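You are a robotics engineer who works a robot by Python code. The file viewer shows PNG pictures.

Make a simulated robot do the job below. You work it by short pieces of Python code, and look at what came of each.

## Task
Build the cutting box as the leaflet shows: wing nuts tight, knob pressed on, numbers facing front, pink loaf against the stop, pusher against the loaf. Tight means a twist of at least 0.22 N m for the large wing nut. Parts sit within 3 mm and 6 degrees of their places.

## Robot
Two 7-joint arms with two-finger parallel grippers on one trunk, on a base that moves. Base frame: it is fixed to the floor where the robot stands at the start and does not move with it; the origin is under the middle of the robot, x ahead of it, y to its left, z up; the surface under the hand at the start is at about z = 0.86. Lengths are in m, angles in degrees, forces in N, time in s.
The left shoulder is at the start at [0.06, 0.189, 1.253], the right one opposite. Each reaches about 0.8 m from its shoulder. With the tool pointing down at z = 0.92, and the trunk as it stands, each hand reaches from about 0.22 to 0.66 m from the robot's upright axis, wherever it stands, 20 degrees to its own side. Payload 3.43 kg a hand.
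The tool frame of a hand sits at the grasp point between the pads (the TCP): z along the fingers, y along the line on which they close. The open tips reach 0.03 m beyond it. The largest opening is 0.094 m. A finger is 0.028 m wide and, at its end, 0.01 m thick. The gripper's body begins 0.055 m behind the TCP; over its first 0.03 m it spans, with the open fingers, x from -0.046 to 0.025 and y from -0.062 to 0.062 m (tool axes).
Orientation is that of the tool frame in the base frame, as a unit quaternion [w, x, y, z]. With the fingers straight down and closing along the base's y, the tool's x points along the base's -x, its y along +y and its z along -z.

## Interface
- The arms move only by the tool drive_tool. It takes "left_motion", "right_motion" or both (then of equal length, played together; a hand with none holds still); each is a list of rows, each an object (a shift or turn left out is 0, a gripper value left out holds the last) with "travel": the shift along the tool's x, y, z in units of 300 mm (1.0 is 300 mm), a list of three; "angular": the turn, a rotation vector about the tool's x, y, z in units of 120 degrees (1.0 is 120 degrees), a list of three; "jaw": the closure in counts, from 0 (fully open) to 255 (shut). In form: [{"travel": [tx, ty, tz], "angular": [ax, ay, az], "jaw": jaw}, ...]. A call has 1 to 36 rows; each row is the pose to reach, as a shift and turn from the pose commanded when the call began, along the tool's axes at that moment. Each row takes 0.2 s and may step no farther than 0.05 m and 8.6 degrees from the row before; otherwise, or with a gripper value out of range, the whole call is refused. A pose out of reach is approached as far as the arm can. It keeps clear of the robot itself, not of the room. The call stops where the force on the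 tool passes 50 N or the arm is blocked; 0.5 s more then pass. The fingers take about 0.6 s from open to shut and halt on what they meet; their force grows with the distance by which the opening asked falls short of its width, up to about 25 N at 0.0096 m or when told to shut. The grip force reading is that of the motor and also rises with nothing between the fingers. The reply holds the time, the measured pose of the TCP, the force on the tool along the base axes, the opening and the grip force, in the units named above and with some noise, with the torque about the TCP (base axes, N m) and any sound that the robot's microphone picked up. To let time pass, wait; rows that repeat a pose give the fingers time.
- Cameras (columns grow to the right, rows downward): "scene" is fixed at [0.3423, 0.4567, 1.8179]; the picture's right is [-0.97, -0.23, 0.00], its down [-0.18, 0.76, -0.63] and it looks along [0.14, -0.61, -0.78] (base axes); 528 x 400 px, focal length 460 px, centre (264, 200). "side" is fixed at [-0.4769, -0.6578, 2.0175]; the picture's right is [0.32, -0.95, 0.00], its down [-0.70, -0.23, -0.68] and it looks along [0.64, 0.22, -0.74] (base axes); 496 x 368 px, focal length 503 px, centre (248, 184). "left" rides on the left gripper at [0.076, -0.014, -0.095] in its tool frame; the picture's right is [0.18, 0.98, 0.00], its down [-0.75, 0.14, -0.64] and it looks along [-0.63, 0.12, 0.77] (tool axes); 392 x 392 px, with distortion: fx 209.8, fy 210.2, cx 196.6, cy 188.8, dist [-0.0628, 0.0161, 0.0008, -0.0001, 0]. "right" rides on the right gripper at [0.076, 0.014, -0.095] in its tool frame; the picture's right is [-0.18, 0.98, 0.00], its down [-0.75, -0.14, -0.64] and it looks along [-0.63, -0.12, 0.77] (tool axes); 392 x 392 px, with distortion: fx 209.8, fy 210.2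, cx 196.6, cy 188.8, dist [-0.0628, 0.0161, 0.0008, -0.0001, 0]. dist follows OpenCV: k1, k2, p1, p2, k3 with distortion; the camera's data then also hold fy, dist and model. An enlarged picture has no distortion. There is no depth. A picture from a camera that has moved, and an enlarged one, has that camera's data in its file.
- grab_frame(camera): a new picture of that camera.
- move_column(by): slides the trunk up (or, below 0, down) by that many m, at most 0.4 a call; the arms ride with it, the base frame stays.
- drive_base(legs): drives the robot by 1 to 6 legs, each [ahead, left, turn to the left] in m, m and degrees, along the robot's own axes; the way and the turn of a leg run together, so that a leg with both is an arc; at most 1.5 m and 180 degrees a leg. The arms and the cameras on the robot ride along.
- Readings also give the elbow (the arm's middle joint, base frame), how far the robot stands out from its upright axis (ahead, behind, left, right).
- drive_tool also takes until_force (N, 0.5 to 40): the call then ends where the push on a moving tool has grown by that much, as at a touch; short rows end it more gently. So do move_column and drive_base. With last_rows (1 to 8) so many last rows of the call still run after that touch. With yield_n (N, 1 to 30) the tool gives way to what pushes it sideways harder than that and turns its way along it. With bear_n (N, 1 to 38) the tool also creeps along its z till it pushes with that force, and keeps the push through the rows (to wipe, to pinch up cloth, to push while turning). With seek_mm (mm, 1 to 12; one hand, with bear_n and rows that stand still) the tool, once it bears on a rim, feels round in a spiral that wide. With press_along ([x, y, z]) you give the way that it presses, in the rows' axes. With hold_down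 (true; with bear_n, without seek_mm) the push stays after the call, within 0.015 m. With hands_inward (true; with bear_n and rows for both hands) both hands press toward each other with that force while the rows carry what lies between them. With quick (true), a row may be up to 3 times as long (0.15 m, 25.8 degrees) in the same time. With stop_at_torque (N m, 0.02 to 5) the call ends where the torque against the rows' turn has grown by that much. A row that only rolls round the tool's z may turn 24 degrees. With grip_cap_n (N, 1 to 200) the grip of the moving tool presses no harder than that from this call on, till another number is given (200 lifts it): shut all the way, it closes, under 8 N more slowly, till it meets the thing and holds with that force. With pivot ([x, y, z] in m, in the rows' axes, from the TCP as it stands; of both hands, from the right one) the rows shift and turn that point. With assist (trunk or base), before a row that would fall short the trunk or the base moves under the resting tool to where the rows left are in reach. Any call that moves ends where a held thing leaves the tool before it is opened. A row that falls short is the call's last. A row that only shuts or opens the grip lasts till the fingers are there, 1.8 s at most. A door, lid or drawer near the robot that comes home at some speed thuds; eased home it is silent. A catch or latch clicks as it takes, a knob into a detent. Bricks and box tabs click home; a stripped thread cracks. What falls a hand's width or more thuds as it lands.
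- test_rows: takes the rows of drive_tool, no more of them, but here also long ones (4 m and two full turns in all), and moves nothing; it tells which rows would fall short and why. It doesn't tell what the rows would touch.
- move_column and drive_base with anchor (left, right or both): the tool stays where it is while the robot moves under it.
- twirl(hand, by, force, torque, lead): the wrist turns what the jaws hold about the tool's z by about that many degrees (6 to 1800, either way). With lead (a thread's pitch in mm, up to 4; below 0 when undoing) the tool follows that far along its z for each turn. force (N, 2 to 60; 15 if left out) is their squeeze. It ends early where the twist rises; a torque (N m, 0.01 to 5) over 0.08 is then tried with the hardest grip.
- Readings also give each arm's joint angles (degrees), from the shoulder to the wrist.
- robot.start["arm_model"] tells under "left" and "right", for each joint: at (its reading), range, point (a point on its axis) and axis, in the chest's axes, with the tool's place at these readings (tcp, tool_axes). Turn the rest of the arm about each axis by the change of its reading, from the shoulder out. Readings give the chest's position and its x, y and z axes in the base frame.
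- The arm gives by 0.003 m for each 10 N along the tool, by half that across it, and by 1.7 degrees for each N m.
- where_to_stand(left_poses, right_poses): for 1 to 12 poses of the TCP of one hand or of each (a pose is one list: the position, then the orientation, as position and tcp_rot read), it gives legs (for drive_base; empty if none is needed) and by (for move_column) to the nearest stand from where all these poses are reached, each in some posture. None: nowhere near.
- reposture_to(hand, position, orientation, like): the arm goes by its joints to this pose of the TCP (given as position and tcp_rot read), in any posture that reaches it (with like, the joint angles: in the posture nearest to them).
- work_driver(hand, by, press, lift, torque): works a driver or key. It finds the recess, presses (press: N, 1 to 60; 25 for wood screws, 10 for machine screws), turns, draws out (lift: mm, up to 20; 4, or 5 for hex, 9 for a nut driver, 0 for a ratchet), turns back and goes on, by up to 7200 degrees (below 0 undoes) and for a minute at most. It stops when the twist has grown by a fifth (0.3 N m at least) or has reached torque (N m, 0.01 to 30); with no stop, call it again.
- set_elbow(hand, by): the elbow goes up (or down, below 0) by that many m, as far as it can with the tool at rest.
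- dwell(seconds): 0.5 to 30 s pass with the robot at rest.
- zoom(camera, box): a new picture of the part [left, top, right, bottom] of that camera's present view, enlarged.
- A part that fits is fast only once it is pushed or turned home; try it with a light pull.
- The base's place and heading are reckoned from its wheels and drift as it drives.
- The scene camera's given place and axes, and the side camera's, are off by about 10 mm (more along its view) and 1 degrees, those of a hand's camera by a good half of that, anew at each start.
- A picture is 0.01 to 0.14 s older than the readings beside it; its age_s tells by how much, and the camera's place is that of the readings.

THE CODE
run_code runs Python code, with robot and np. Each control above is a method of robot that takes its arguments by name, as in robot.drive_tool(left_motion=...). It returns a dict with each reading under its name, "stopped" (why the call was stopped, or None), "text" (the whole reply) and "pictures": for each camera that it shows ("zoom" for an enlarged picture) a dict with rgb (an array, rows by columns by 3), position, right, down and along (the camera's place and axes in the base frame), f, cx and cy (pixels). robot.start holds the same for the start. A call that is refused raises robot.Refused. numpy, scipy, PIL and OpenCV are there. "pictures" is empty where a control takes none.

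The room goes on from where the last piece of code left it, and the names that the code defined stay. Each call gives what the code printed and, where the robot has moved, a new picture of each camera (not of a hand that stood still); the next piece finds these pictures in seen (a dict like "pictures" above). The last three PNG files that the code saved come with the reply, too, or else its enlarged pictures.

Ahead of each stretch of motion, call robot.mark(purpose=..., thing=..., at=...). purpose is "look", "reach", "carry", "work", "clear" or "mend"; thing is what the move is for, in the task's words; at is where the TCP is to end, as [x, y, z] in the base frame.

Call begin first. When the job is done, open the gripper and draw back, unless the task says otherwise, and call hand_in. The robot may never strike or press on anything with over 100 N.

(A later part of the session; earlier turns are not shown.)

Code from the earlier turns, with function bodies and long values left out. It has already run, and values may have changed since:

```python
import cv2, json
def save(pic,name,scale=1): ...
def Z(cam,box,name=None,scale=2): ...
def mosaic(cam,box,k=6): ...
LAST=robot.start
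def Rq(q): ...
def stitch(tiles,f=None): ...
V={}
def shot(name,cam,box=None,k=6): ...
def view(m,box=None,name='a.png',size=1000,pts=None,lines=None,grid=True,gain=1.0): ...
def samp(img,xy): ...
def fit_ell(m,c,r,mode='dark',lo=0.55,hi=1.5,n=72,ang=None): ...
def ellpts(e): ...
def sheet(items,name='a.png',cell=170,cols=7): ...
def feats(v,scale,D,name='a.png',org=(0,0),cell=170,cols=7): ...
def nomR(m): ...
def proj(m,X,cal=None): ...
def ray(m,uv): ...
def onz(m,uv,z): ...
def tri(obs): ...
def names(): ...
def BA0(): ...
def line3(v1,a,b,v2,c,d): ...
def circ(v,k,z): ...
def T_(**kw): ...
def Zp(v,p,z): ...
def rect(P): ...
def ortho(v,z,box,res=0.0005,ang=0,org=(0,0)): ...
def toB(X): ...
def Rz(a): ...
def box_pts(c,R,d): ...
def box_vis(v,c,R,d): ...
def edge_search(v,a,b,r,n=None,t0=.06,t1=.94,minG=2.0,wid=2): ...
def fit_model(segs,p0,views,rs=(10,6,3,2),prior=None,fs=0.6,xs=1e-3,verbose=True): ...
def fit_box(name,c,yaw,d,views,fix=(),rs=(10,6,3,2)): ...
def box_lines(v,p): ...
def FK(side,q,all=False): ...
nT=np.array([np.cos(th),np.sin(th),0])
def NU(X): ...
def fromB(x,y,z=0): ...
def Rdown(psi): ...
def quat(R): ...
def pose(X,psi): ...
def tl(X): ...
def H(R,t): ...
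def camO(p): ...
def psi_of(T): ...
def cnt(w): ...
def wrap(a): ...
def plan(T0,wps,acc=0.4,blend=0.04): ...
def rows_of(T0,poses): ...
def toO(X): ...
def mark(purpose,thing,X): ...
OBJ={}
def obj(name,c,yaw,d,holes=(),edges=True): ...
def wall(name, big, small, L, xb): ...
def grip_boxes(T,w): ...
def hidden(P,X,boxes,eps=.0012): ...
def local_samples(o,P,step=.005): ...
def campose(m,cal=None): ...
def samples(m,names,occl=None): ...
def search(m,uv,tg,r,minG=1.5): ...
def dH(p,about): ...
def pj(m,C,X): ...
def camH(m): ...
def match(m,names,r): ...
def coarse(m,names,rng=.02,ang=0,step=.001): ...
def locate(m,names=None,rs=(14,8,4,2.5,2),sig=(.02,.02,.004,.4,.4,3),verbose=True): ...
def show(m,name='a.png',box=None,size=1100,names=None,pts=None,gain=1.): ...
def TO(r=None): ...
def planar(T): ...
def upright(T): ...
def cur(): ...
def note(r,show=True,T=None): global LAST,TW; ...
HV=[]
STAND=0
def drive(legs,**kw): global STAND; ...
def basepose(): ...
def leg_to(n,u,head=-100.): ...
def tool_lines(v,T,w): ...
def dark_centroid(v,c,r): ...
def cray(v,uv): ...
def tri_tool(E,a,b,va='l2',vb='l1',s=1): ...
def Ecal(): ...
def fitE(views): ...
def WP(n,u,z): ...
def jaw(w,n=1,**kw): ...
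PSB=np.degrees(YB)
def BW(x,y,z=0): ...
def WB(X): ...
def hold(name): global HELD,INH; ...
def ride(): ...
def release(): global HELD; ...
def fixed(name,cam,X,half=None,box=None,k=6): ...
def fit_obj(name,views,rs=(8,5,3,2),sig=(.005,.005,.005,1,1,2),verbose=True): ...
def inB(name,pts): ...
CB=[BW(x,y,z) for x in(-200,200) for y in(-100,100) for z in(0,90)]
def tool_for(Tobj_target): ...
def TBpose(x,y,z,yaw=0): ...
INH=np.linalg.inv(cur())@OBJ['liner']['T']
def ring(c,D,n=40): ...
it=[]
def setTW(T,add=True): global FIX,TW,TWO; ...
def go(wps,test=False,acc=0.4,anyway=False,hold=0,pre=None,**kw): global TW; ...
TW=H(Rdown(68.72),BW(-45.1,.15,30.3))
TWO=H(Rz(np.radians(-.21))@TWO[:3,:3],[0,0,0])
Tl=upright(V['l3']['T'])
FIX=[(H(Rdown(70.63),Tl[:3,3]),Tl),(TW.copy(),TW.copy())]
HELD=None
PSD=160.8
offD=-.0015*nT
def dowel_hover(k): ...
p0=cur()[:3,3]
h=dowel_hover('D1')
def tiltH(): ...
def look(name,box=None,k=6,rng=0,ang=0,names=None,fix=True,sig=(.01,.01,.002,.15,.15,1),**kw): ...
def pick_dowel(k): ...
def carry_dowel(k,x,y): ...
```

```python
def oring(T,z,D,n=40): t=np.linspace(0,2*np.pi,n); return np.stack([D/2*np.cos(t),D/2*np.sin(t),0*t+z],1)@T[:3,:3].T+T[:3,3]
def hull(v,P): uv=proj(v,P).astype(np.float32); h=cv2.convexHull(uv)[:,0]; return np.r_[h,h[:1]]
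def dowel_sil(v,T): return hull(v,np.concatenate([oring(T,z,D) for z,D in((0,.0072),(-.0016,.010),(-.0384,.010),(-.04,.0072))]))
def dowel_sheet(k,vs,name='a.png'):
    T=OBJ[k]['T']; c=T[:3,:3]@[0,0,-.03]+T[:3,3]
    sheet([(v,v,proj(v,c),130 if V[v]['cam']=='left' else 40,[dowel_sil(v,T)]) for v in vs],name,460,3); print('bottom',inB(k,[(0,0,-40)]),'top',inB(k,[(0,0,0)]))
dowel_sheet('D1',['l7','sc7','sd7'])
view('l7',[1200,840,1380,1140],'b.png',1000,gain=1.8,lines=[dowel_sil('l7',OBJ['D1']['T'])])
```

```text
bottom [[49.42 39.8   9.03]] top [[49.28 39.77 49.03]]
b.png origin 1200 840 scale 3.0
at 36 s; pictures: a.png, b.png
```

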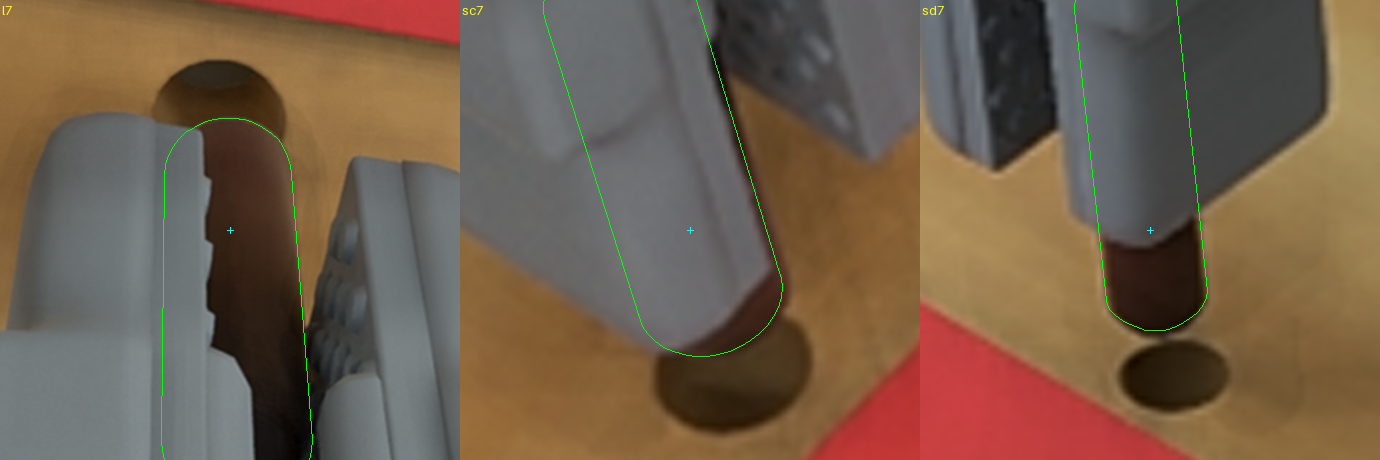

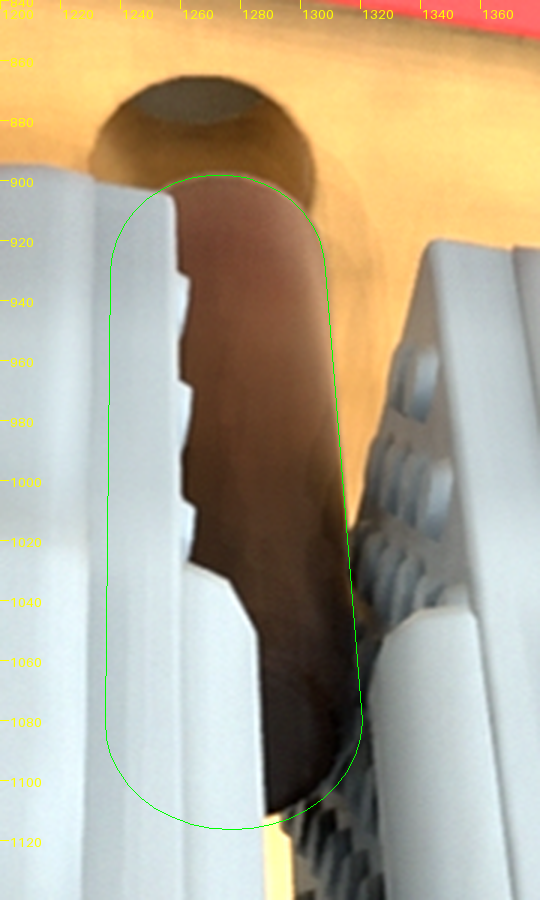

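```python
def put_dowel(k,x,y,depth=20):
    T=OBJ[k]['T']; b=T[:3,:3]@[0,0,-.04]+T[:3,3]; p=cur()[:3,3]+BW(x,y,0)-b
    go([dict(p=p+[0,0,.004],b=.002,v=.1),dict(p=p+[0,0,-depth/1000],v=.1)],until_force=6); print('bottom',inB(k,[(0,0,-40)]))
put_dowel('D1',50,40.5)
fixed('sd8','side',[BW(50,40.5,20),BW(95,-40,0)],20); view('sd8',None,'a.png',lines=[dowel_sil('sd8',OBJ['D1']['T'])])
```

```text
t 37.9 stop: None | W [ 0.7187 -0.0636  0.9189] psi 159.14 read-W mm [-0.9 -1.   0.1] -0.28 tilt [-0.15 -0.21] 
   F [-0.2, 0.2, 0.7] M [0.02, -0.05, -0.04] w 0.0086 g 25.1 | J [108.3, 61.6, 17.9, 63.1, 0.2, 37.4, -29.4] chest z 1.2497
    ["stopped in row 7 (left hand): the force on the tool changed by as much as was asked; the commanded pose now lies on the row's line, as far along as the tool got"]
bottom [[ 49.81  40.45 -17.74]]
a.png origin 0 0 scale 2.0
at 38 s; pictures: scene, left, side, a.png
```

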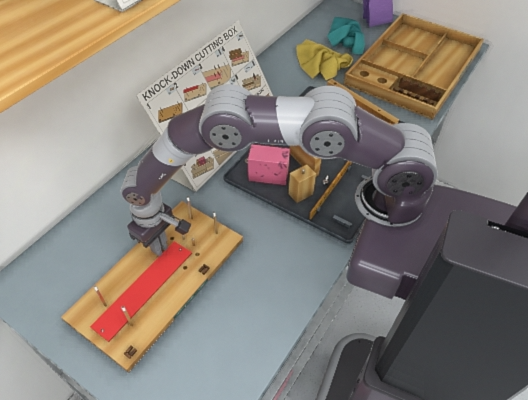

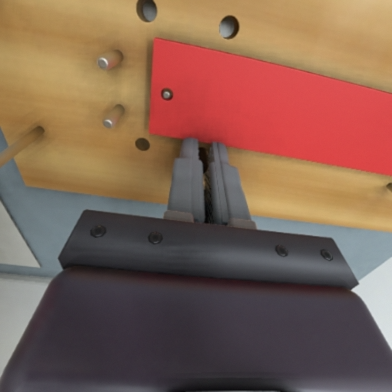

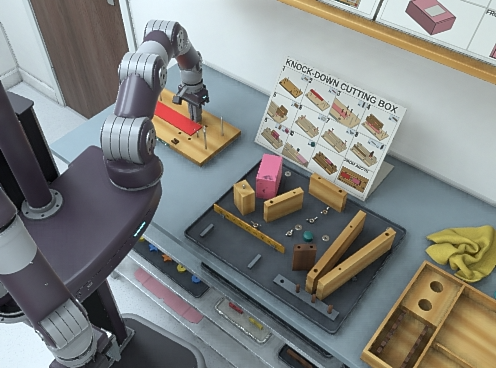

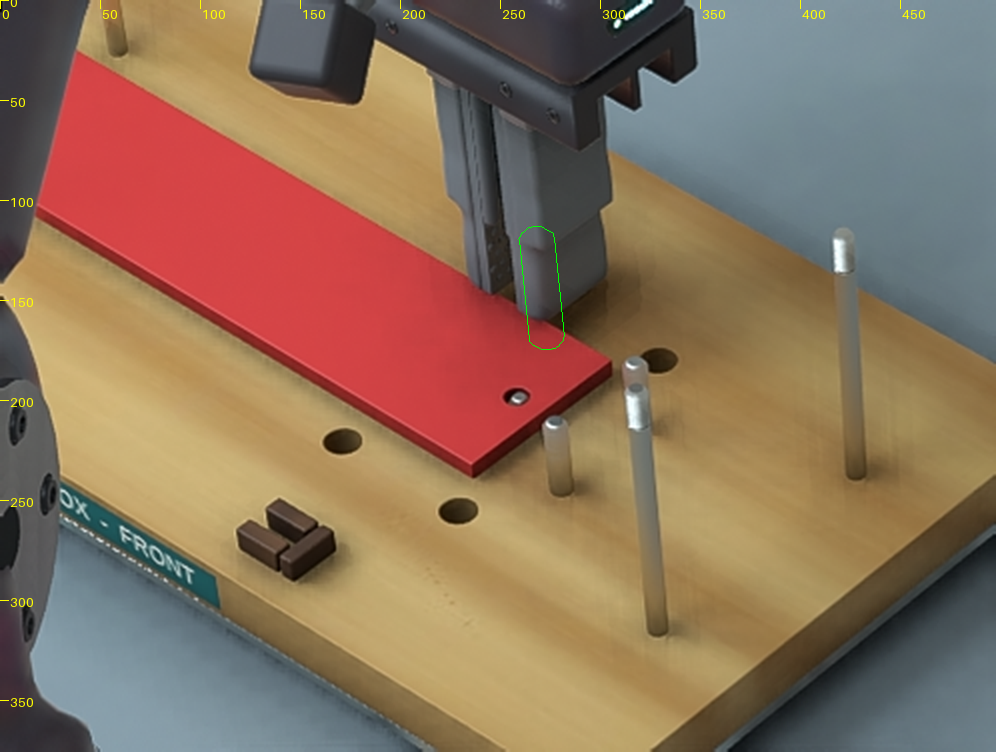

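```python
m=look('l8',fix=False); print('tips over board',WB(m['T'][:3,3])-[0,0,30]); print(inB('D1',[(0,0,-40)]))
it=[]
for v in('l7','l8'):
    for x in(50,95):
        it.append((v,v,proj(v,BW(x,-40.5,-5)),110,[proj(v,ring(BW(x,-40.5,z),.0109)) for z in(0,-18)]))
sheet(it,'a.png',350,4)
view('l8',[1150,820,1430,1140],'b.png',1000,gain=1.8,lines=[dowel_sil('l8',OBJ['D1']['T'])])
```

```text
locate l8 n 252 med 0.52 in 0.73 shift mm [-0.56 -0.63  0.26] deg [-0.   -0.08  0.17] sd mm [0.12 0.08 0.1 ] {'board': (151, 0.32), 'liner': (101, 0.78)}
  tool [ 0.7183 -0.0639  0.9193] psi 159.04 tilt [-0.07 -0.21] | vs expected mm [-0.38 -0.39  0.37] -0.10
tips over board [50.2923 38.7355  7.6306]
[[ 50.53  40.24 -17.37]]
b.png origin 1150 820 scale 3.0
at 38 s; pictures: a.png, b.png
```

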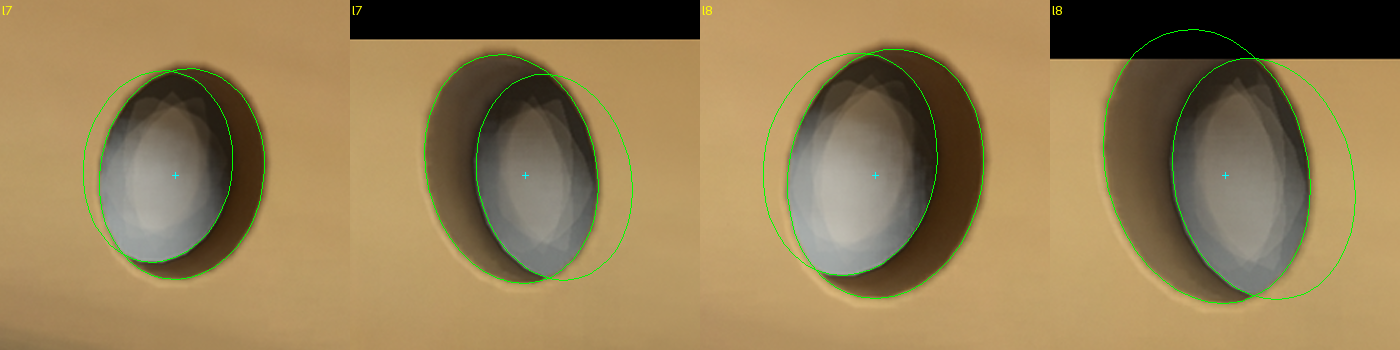

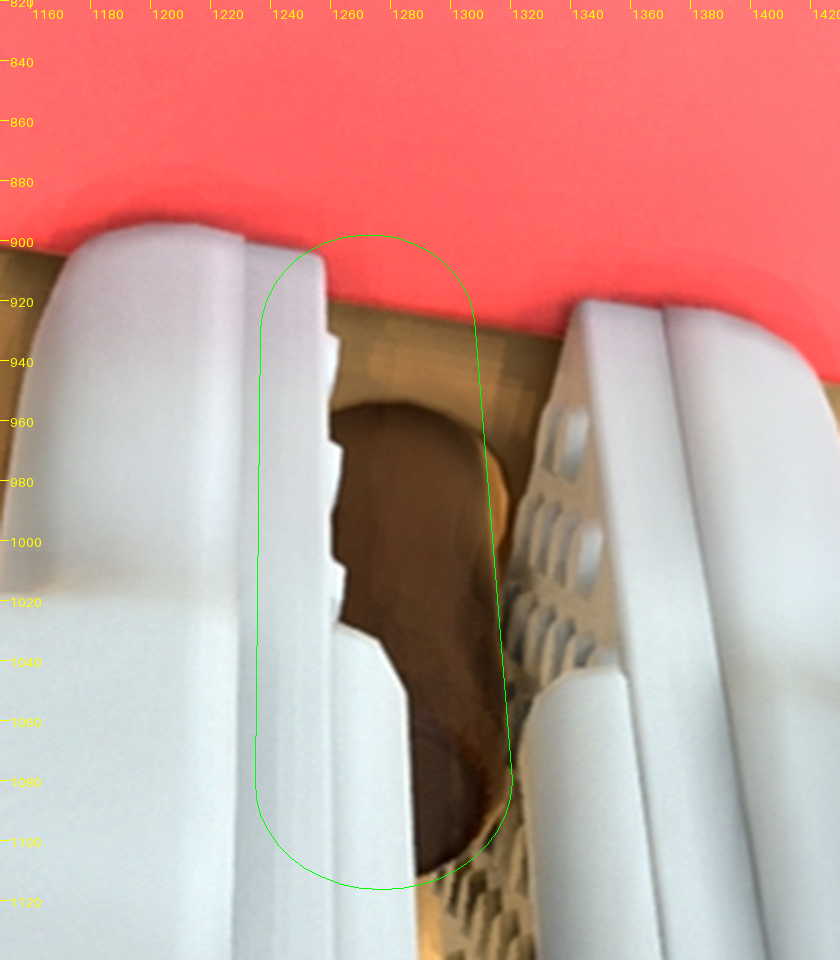

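```python
OBJ['board']['d'][2]=.018
def leave_dowel(k,x,y):
    global HELD
    HELD=None; o=OBJ[k]; o['skip']=False; o['T']=TBpose(x,y,22); o['cyl']=[(0,0,-.019,-.004,.010)]
    OBJ['board']['holes']=[h for h in OBJ['board']['holes'] if abs(h[0]*1000-x)+abs(h[1]*1000-y)>1]
def to_dowel(k):
    p0=cur()[:3,3]; h=dowel_hover(k); mark('reach','dowel',h)
    go([dict(p=np.r_[p0[:2],1.02],v=.8,b=.04,w=.022),dict(p=WP(.53,-.09,1.03),b=.15),dict(p=h+[0,0,.04],psi=PSD,b=.03),dict(p=h,psi=PSD)],pre=[.022,.022])
def over_hole(k,x,y,n):
    m=look(f'l{n}'); fixed(f'sc{n}','scene',[BW(x,y,20)],20); fixed(f'sd{n}','side',[BW(x,y,20)],20); dowel_sheet(k,[f'l{n}',f'sc{n}',f'sd{n}'],'b.png')
leave_dowel('D1',50,40.5); to_dowel('D2')
m=look('l9'); show('l9','a.png',size=1000)
assert np.linalg.norm(m['T'][:3,3]-m['TW0'][:3,3])<.003
pick_dowel('D2'); carry_dowel('D2',95,40.5); over_hole('D2',95,40.5,10); show('l10','c.png',size=1000)
```

```text
t 43.9 stop: None | W [ 0.1927 -0.5637  0.977 ] psi 160.80 read-W mm [-0.8 -0.1 -1.5] -0.18 tilt [0.04 0.23] 
   F [-0.2, -1.3, 0.9] M [0.02, -0.01, -0.03] w 0.0218 g 0.0 | J [5.2, 41.3, 26.1, 82.3, -0.2, 30.5, 75.8] chest z 1.2509
  locate l9 n 407 med 0.24 in 0.85 shift mm [-0.26 -2.72 -0.87] deg [-0.01  0.02  0.28] sd mm [0.25 0.21 0.19] {'L1': (13, 0.5), 'L2': (56, 0.23), 'S2': (11, 1.01), 'stop': (17, 0.26), 'pusher': (39, 0.51), 'ruler': (121, 0.25), 'D2': (14, 0.52), 'D3': (14, 0.52), 'D4': (14, 0.54), 'rack': (108, 0.23)}
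  tool [ 0.1924 -0.566   0.9761] psi 160.90 tilt [0.02 0.22] | vs expected mm [-0.25 -2.34 -0.89] 0.10
a.png origin 0 0 scale 0.4008
t 45.1 stop: None | W [ 0.1927 -0.5637  0.918 ] psi 160.80 read-W mm [-1.1  2.3 -1.4] -0.15 tilt [0.04 0.23] 
   F [0.0, 0.4, -0.6] M [0.0, 0.01, 0.0] w 0.0218 g 0.1 | J [5.3, 49.2, 28.0, 78.0, -0.2, 24.9, 75.8] chest z 1.2509
t 45.7 stop: None | W [ 0.1927 -0.5637  0.918 ] psi 160.80 read-W mm [-1.2  0.5 -0.9] -0.15 tilt [0.13 0.1 ] 
   F [0.0, -2.6, 0.8] M [-0.15, 0.03, 0.03] w 0.0085 g 24.9 | J [5.2, 49.1, 28.0, 78.0, -0.2, 24.8, 75.8] chest z 1.2492
in hand [-1.4999 -0.0209 15.    ]
t 50.8 stop: None | W [ 0.7026 -0.1058  0.9447] psi 159.10 read-W mm [0.3 1.2 0. ] 0.02 tilt [-0.09  0.13] 
   F [-0.2, -0.5, 0.1] M [-0.03, 0.03, 0.01] w 0.0084 g 25.1 | J [103.7, 53.1, 22.2, 69.1, -0.3, 35.6, -24.1] chest z 1.2507
  locate l10 n 288 med 0.38 in 0.77 shift mm [1.14 1.63 0.82] deg [-0.02 -0.06  0.22] sd mm [0.13 0.12 0.08] {'board': (181, 0.32), 'liner': (97, 0.64), 'D1': (10, 1.19)}
  tool [ 0.7039 -0.1039  0.9456] psi 159.34 tilt [-0.04  0.11] | vs expected mm [1.28 1.89 0.91] 0.24
bottom [[92.71 40.95  8.91]] top [[92.77 41.   48.91]]
c.png origin 0 0 scale 0.4008
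at 51 s; pictures: scene, left, side, a.png, b.png, c.png
```

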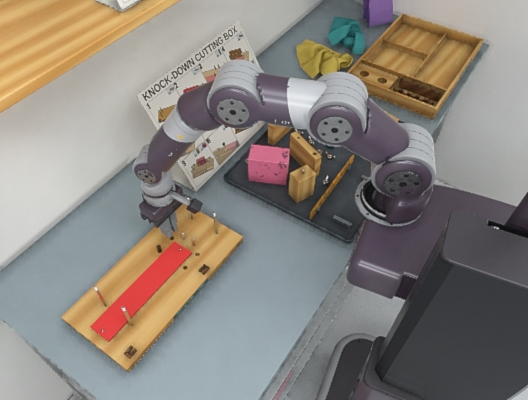

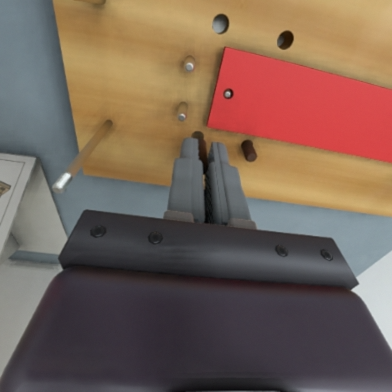

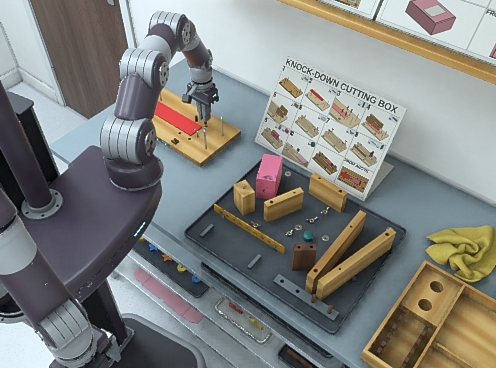

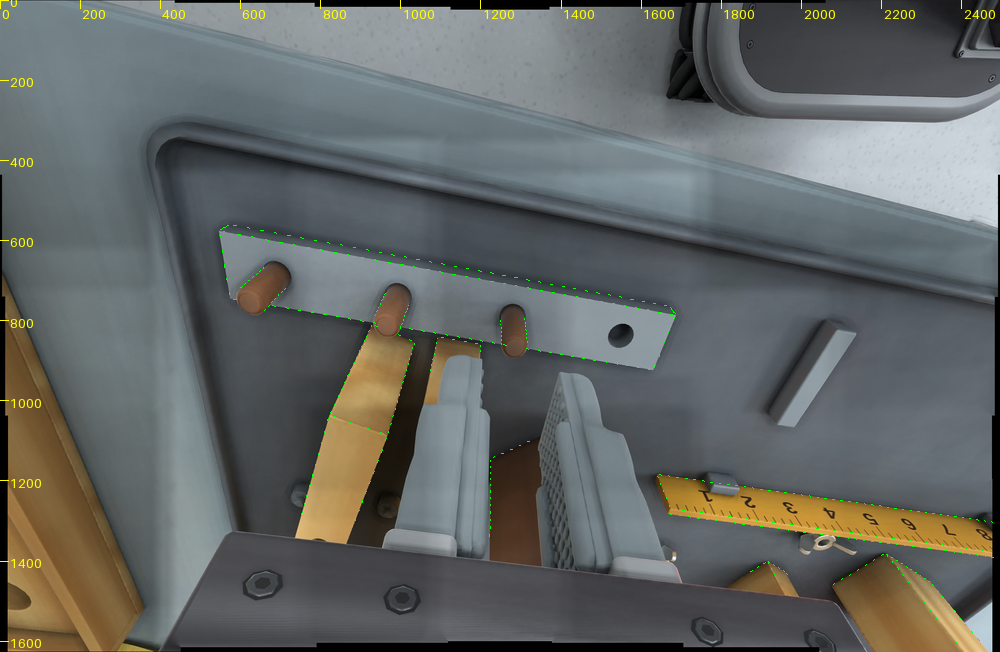

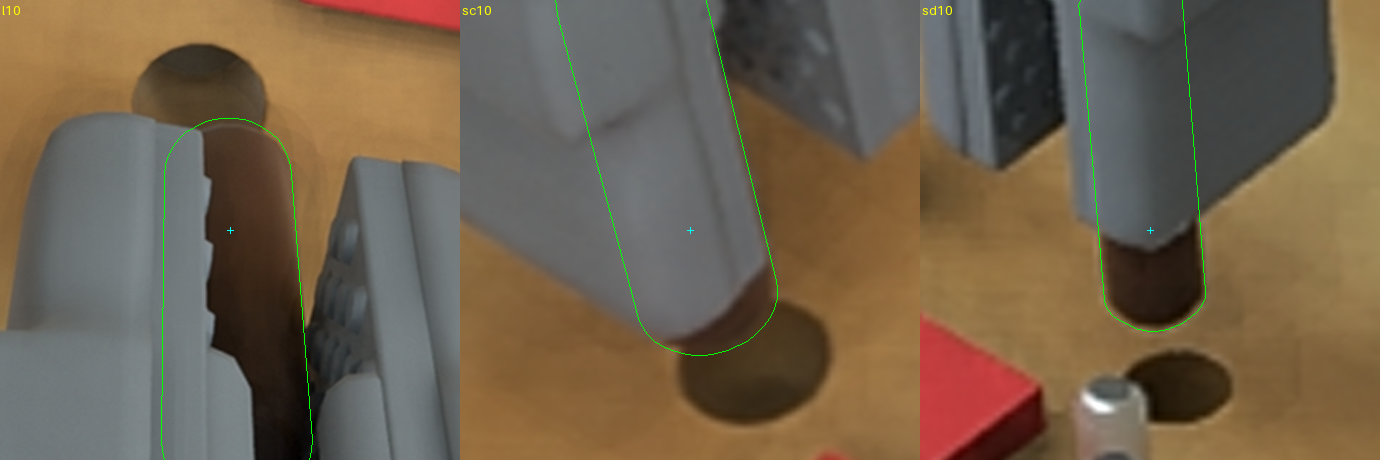

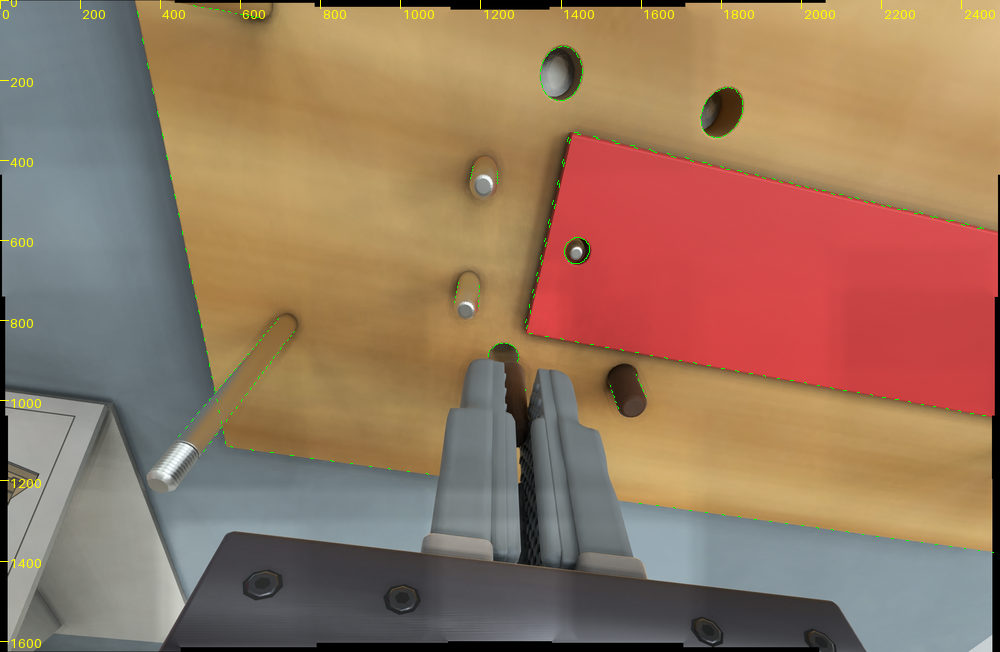

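```python
put_dowel('D2',95,40.5)
m=look('l11',[100,0,392,200],fix=False); print(inB('D2',[(0,0,-40)]))
view('l11',None,'a.png',900)
```

```text
t 52.9 stop: None | W [ 0.7026 -0.1059  0.9191] psi 159.11 read-W mm [1.4 0.2 0. ] 0.02 tilt [-0.21  0.15] 
   F [-0.1, 0.2, -0.3] M [0.02, 0.06, -0.01] w 0.0084 g 25.1 | J [103.5, 56.9, 22.6, 66.8, -0.3, 33.8, -23.9] chest z 1.2507
    ["stopped in row 7 (left hand): the force on the tool changed by as much as was asked; the commanded pose now lies on the row's line, as far along as the tool got"]
bottom [[ 95.09  40.57 -17.51]]
  locate l11 n 153 med 0.42 in 0.75 shift mm [ 0.62 -0.28 -0.96] deg [ 0.07 -0.01  0.19] sd mm [0.24 0.24 0.17] {'board': (61, 0.3), 'liner': (82, 0.41), 'D1': (10, 1.48)}
  tool [ 0.7033 -0.1058  0.9182] psi 159.33 tilt [-0.2   0.22] | vs expected mm [ 0.67  0.12 -0.96] 0.21
[[ 94.6   40.9  -18.48]]
a.png origin 0 0 scale 0.4847
at 53 s; pictures: scene, left, side, a.png
```

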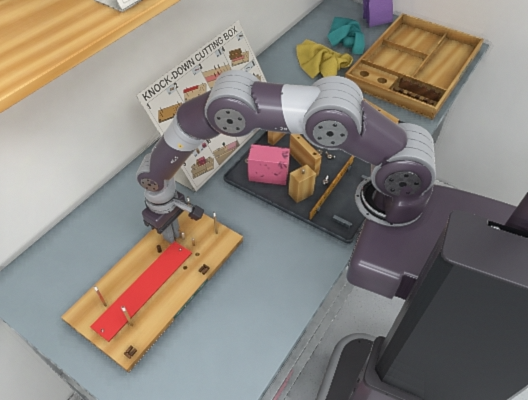

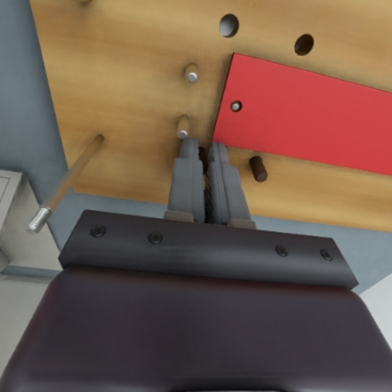

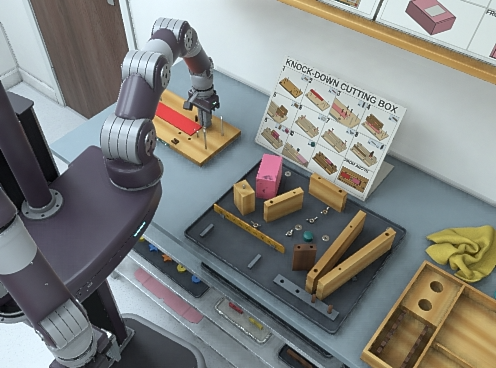

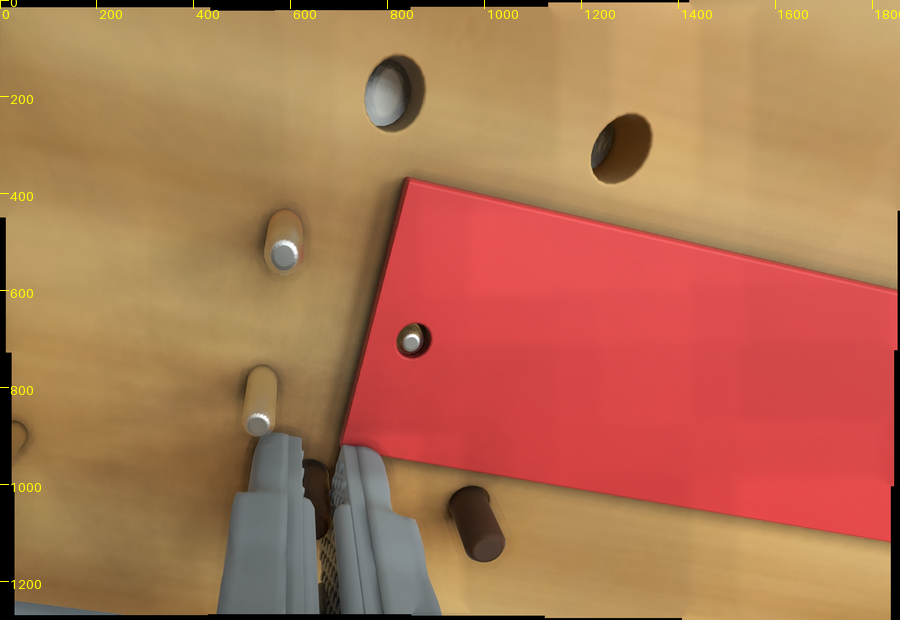

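```python
OBJ['rack']['holes']=[(-.072,0,.011),(-.024,0,.011)]
leave_dowel('D2',95,40.5); to_dowel('D3')
m=look('l12'); show('l12','a.png',size=1000)
assert np.linalg.norm(m['T'][:3,3]-m['TW0'][:3,3])<.004
pick_dowel('D3'); carry_dowel('D3',50,-40.5); over_hole('D3',50,-40.5,13); show('l13','c.png',size=1000)
```

```text
t 58.3 stop: None | W [ 0.1768 -0.6091  0.977 ] psi 160.80 read-W mm [-2.3 -0.2 -0.6] -0.38 tilt [0.26 0.19] 
   F [1.0, 0.6, -0.6] M [0.03, -0.01, 0.0] w 0.0214 g 0.0 | J [3.5, 49.0, 22.4, 70.0, -0.5, 38.8, 77.4] chest z 1.25
  locate l12 n 396 med 0.25 in 0.79 shift mm [-1.52 -1.19 -1.25] deg [ 0.07 -0.07  0.09] sd mm [0.2  0.2  0.15] {'L1': (37, 0.73), 'L2': (30, 1.23), 'S2': (13, 1.28), 'stop': (19, 1.73), 'pusher': (32, 0.38), 'ruler': (96, 0.24), 'D3': (14, 0.52), 'D4': (14, 0.37), 'rack': (141, 0.25)}
  tool [ 0.1755 -0.61    0.9758] psi 160.51 tilt [0.34 0.26] | vs expected mm [-1.37 -0.94 -1.16] -0.29
a.png origin 0 0 scale 0.4008
t 59.6 stop: None | W [ 0.1768 -0.6091  0.918 ] psi 160.80 read-W mm [0.2 0.6 1.3] -0.16 tilt [0.04 0.23] 
   F [0.3, -0.2, 0.0] M [0.01, -0.01, -0.02] w 0.0214 g 0.1 | J [3.8, 56.9, 23.4, 65.5, 0.0, 34.4, 77.1] chest z 1.25
t 60.1 stop: None | W [ 0.1768 -0.6091  0.918 ] psi 160.80 read-W mm [ 1.2 -0.9  1.4] -0.16 tilt [0.05 0.34] 
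   F [0.4, -0.4, 0.4] M [0.0, -0.01, 0.03] w 0.0086 g 25.1 | J [3.9, 56.9, 23.4, 65.5, -0.1, 34.4, 77.0] chest z 1.25
in hand [-1.4999 -0.0209 15.    ]
t 66.1 stop: None | W [ 0.643  -0.0349  0.9447] psi 159.10 read-W mm [ 1.3 -0.3  1.1] 0.02 tilt [-0.21  0.15] 
   F [0.1, 0.3, -0.2] M [0.01, -0.01, 0.01] w 0.0086 g 24.9 | J [113.7, 43.5, 29.9, 79.3, -0.3, 27.4, -34.1] chest z 1.2505
  locate l13 n 362 med 0.50 in 0.78 shift mm [0.97 1.45 0.22] deg [-0.21  0.07  0.06] sd mm [0.12 0.1  0.1 ] {'board': (223, 0.49), 'liner': (133, 0.58), 'D2': (6, 0.63)}
  tool [ 0.6438 -0.0337  0.9448] psi 159.17 tilt [-0.28 -0.06] | vs expected mm [0.85 1.14 0.16] 0.07
bottom [[ 48.8  -40.34   8.16]] top [[ 48.69 -40.17  48.16]]
c.png origin 0 0 scale 0.4008
at 66 s; pictures: scene, left, side, a.png, b.png, c.png
```

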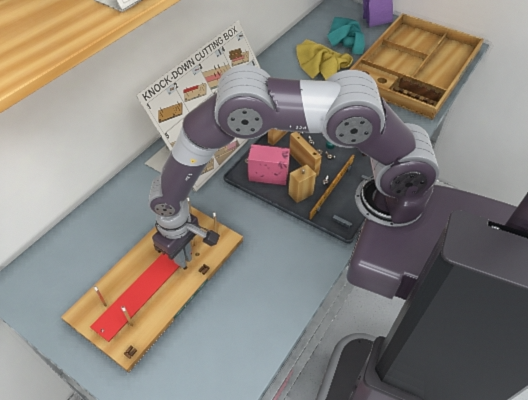

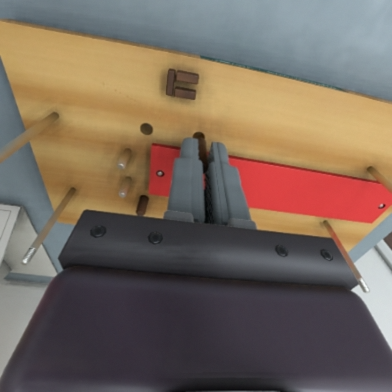

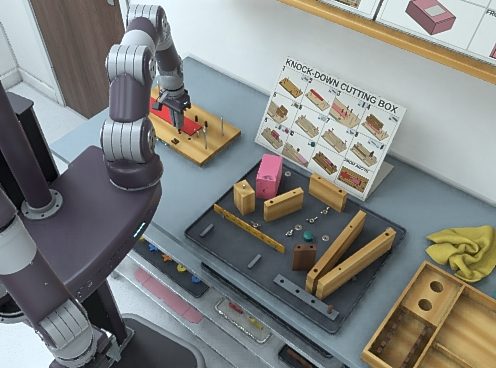

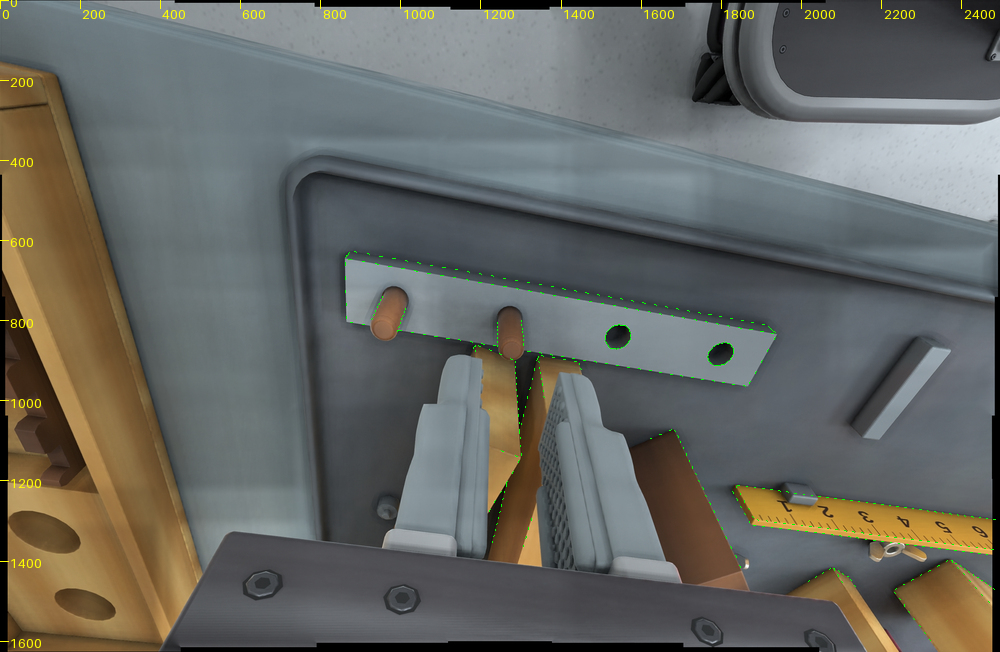

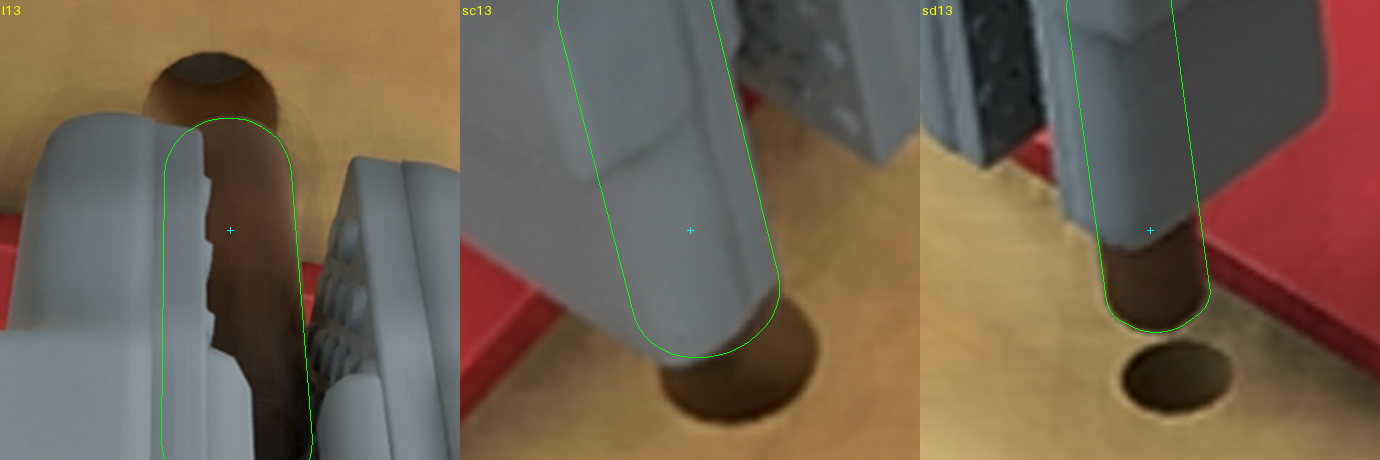

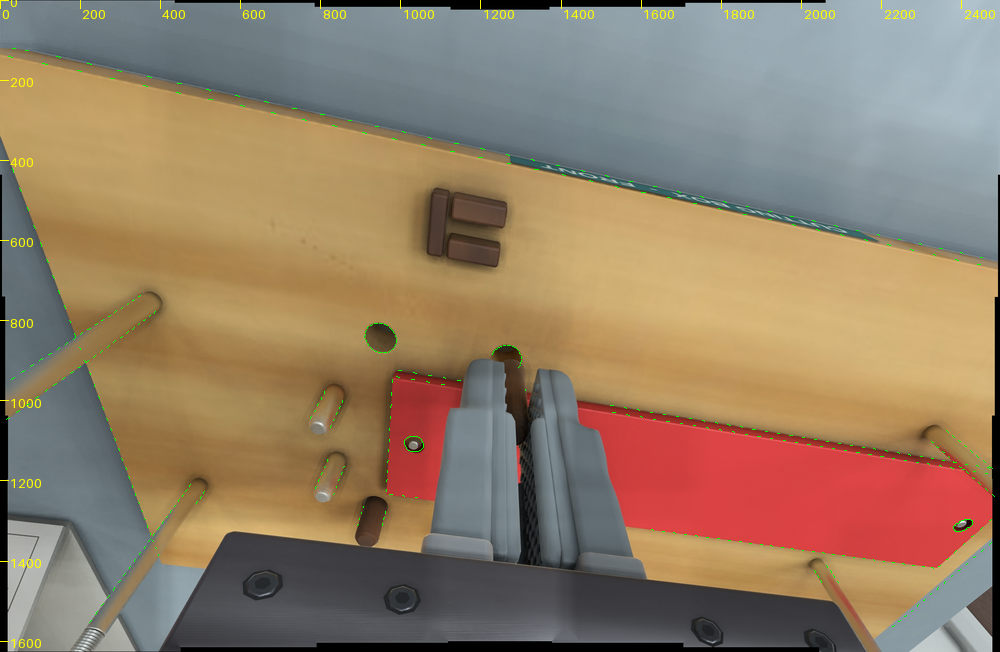

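```python
put_dowel('D3',50,-40.5)
assert inB('D3',[(0,0,-40)])[0,2]<-16
OBJ['rack']['holes']+=[(.024,0,.011)]
leave_dowel('D3',50,-40.5); to_dowel('D4')
m=look('l14'); show('l14','a.png',size=1000)
assert np.linalg.norm(m['T'][:3,3]-m['TW0'][:3,3])<.004
pick_dowel('D4'); carry_dowel('D4',95,-40.5); over_hole('D4',95,-40.5,15); show('l15','c.png',size=1000)
```

```text
t 67.8 stop: None | W [ 0.6433 -0.0348  0.9167] psi 159.10 read-W mm [ 1.7 -0.1  2.2] -0.21 tilt [0.13 0.09] 
   F [2.1, -0.5, 4.1] M [0.0, -0.1, -0.03] w 0.0086 g 25.3 | J [113.6, 47.2, 30.8, 77.2, 0.0, 24.6, -34.3] chest z 1.2506
bottom [[ 49.85 -40.27 -19.99]]
t 74.5 stop: None | W [ 0.1611 -0.6543  0.977 ] psi 160.80 read-W mm [-0.6 -0.4  0.4] -0.04 tilt [0.36 0.06] 
   F [0.0, -0.4, -0.3] M [0.01, -0.02, -0.01] w 0.0228 g 0.1 | J [2.4, 58.6, 16.7, 56.7, -0.4, 48.0, 78.8] chest z 1.2496
  locate l14 n 405 med 0.25 in 0.75 shift mm [-1.08 -0.33  0.65] deg [-0.1  -0.    0.17] sd mm [0.18 0.17 0.16] {'L1': (60, 0.74), 'L2': (29, 0.25), 'S2': (28, 0.82), 'stop': (24, 1.64), 'pusher': (12, 1.33), 'ruler': (72, 0.25), 'D4': (14, 0.23), 'rack': (166, 0.25)}
  tool [ 0.16   -0.6546  0.9777] psi 160.94 tilt [ 0.36 -0.04] | vs expected mm [-1.05 -0.26  0.67] 0.14
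a.png origin 0 0 scale 0.4008
t 75.8 stop: None | W [ 0.1611 -0.6543  0.918 ] psi 160.80 read-W mm [-0.1  1.7 -0.5] -0.06 tilt [0.36 0.06] 
   F [0.0, 0.4, 0.7] M [-0.02, 0.02, 0.02] w 0.0228 g 0.0 | J [2.6, 67.3, 16.8, 51.6, -0.4, 44.3, 78.7] chest z 1.2496
t 76.3 stop: None | W [ 0.1611 -0.6543  0.918 ] psi 160.80 read-W mm [ 0.1  1.6 -0.6] -0.17 tilt [0. 0.] 
   F [-0.8, -1.3, 0.1] M [0.0, 0.0, -0.01] w 0.0087 g 25.0 | J [2.7, 67.2, 16.8, 51.7, 0.0, 44.2, 78.2] chest z 1.2496
in hand [-1.4999 -0.0209 15.    ]
t 82.3 stop: None | W [ 0.6269 -0.0769  0.9447] psi 159.10 read-W mm [ 0.6  1.  -0.3] 0.12 tilt [ 0.09 -0.13] 
   F [0.3, 0.1, -0.3] M [-0.02, 0.01, -0.01] w 0.0087 g 25.0 | J [108.4, 39.1, 34.2, 83.2, 0.3, 23.5, -29.3] chest z 1.2496
  locate l15 n 275 med 0.47 in 0.83 shift mm [0.73 0.32 0.14] deg [-0.09  0.02  0.21] sd mm [0.15 0.17 0.12] {'board': (183, 0.25), 'liner': (82, 0.79), 'D3': (10, 1.25)}
  tool [ 0.6277 -0.0765  0.9448] psi 159.43 tilt [ 0.07 -0.23] | vs expected mm [0.73 0.45 0.13] 0.33
bottom [[ 94.51 -39.84   8.13]] top [[ 94.38 -39.94  48.13]]
c.png origin 0 0 scale 0.4008
at 82 s; pictures: scene, left, side, a.png, b.png, c.png
```

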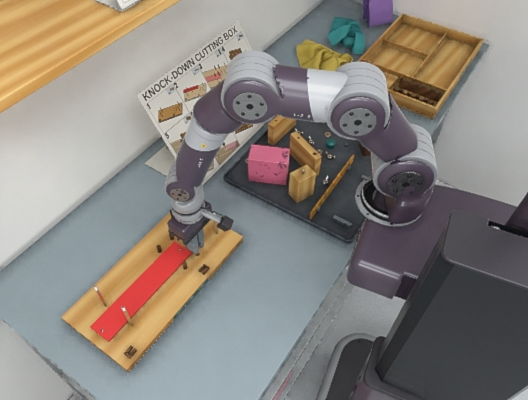

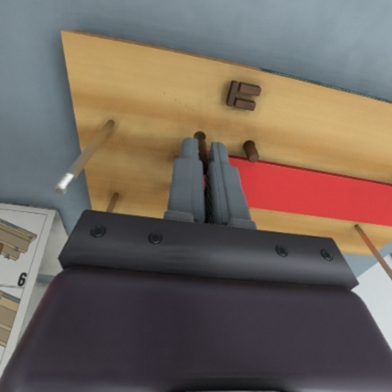

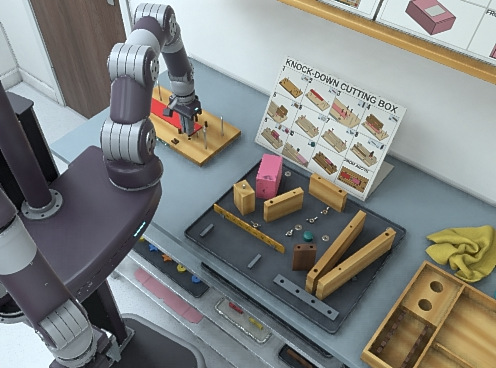

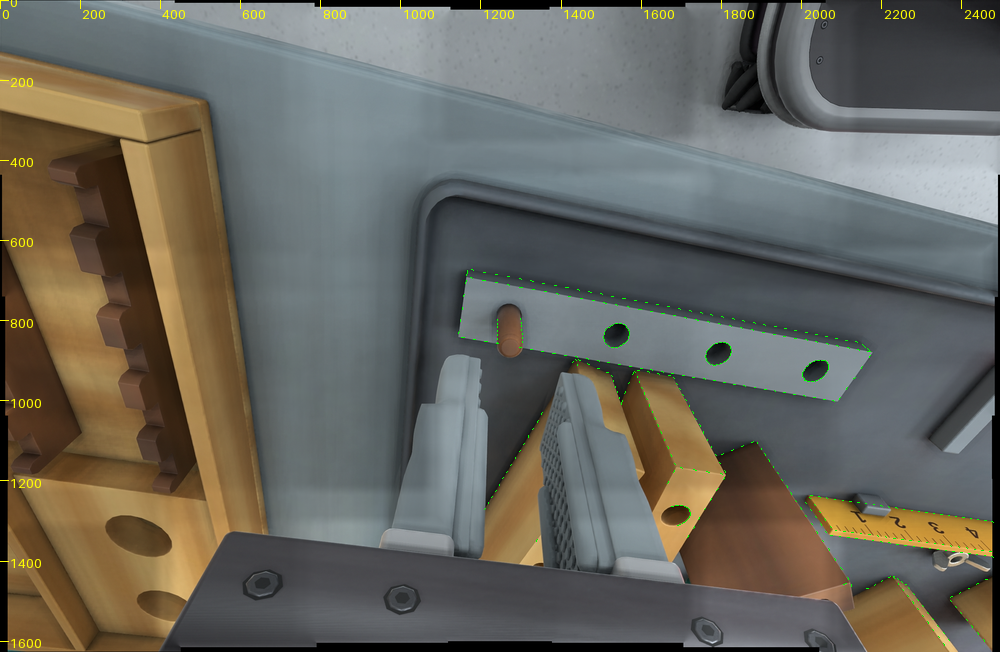

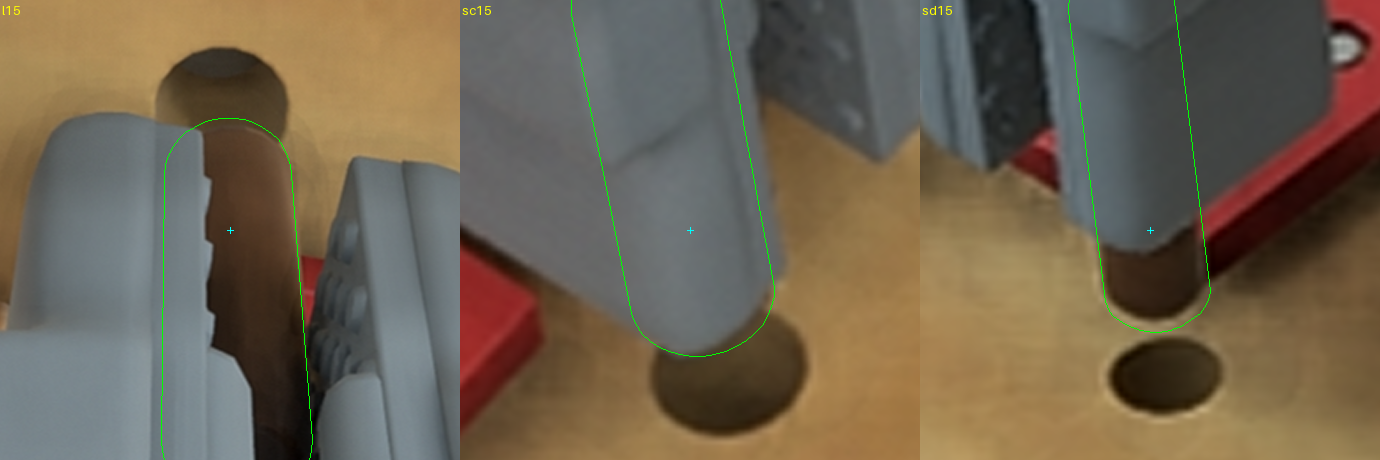

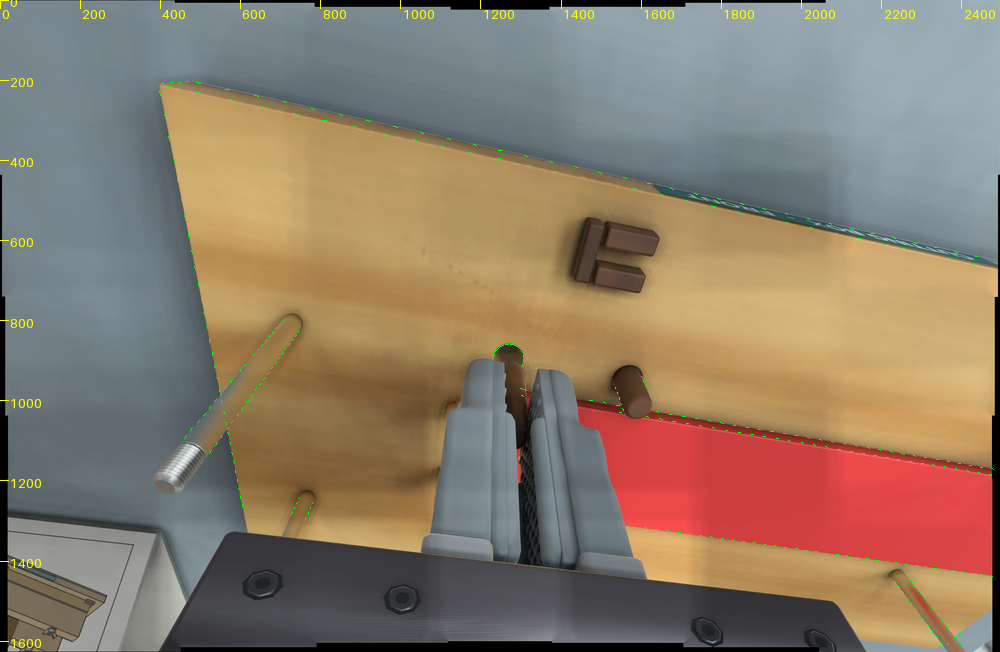

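```python
put_dowel('D4',95,-40.5,21)
m=look('l16',[100,0,392,200],fix=False); print(inB('D4',[(0,0,-40)]))
view('l16',None,'a.png',900)
print(basepose())
sh=lambda:(TWO@np.r_[np.array(LAST['chest position'])+np.array(LAST['chest axes']).T@[.0588,.19,0],1])[:3]
print('shoulder',NU(sh()))
for k in('L1','L2','S1','S2'):
    T=OBJ[k]['T']; print(k,NU(T[:3,3]),psi_of(T),np.linalg.norm((T[:3,3]-sh())[:2]))
for x,y in((-58.25,40.5),(-58.25,-40.5),(135.75,40.5),(135.75,-40.5)):
    d=NU(BW(x,y)-sh()); print(x,y,np.hypot(*d),80+np.degrees(np.arctan2(d[1],d[0])))
```

```text
t 84.4 stop: None | W [ 0.6269 -0.0767  0.9183] psi 159.11 read-W mm [ 0.6 -1.1 -0. ] 0.12 tilt [0. 0.] 
   F [0.2, -0.3, 1.0] M [0.04, 0.0, -0.01] w 0.0087 g 25.2 | J [108.3, 43.1, 34.9, 80.8, 0.3, 21.2, -29.2] chest z 1.2496
    ["stopped in row 7 (left hand): the force on the tool changed by as much as was asked; the commanded pose now lies on the row's line, as far along as the tool got"]
bottom [[ 94.83 -40.64 -18.33]]
  locate l16 n 99 med 0.28 in 0.81 shift mm [-0.25 -0.93  0.11] deg [ 0.06 -0.05  0.26] sd mm [0.32 0.31 0.33] {'board': (53, 0.22), 'liner': (36, 0.59), 'D3': (10, 0.22)}
  tool [ 0.6267 -0.0771  0.9185] psi 159.49 tilt [0.05 0.06] | vs expected mm [-0.11 -0.46  0.17] 0.38
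[[ 95.22 -40.56 -18.16]]
a.png origin 0 0 scale 0.4847
[   0.0663   -0.0196 -100.1217]
shoulder [ 0.2638 -0.0449]
L1 [ 0.5263 -0.4827] 160.70550310040474 0.5104402414816901
L2 [ 0.5249 -0.5446] -33.46647956649201 0.5638616726068212
S1 [ 0.6863 -0.3514] 66.38239389356178 0.5219591902091086
S2 [ 0.5662 -0.2787] -43.412618988079764 0.3822137319397598
-58.25 40.5 0.5526684501884748 117.82767127470558
-58.25 -40.5 0.4920960632444286 123.73860444198306
135.75 40.5 0.4570756054444357 98.49168168224044
135.75 -40.5 0.3816205297403843 102.53320812969234
at 84 s; pictures: scene, left, side, a.png
```

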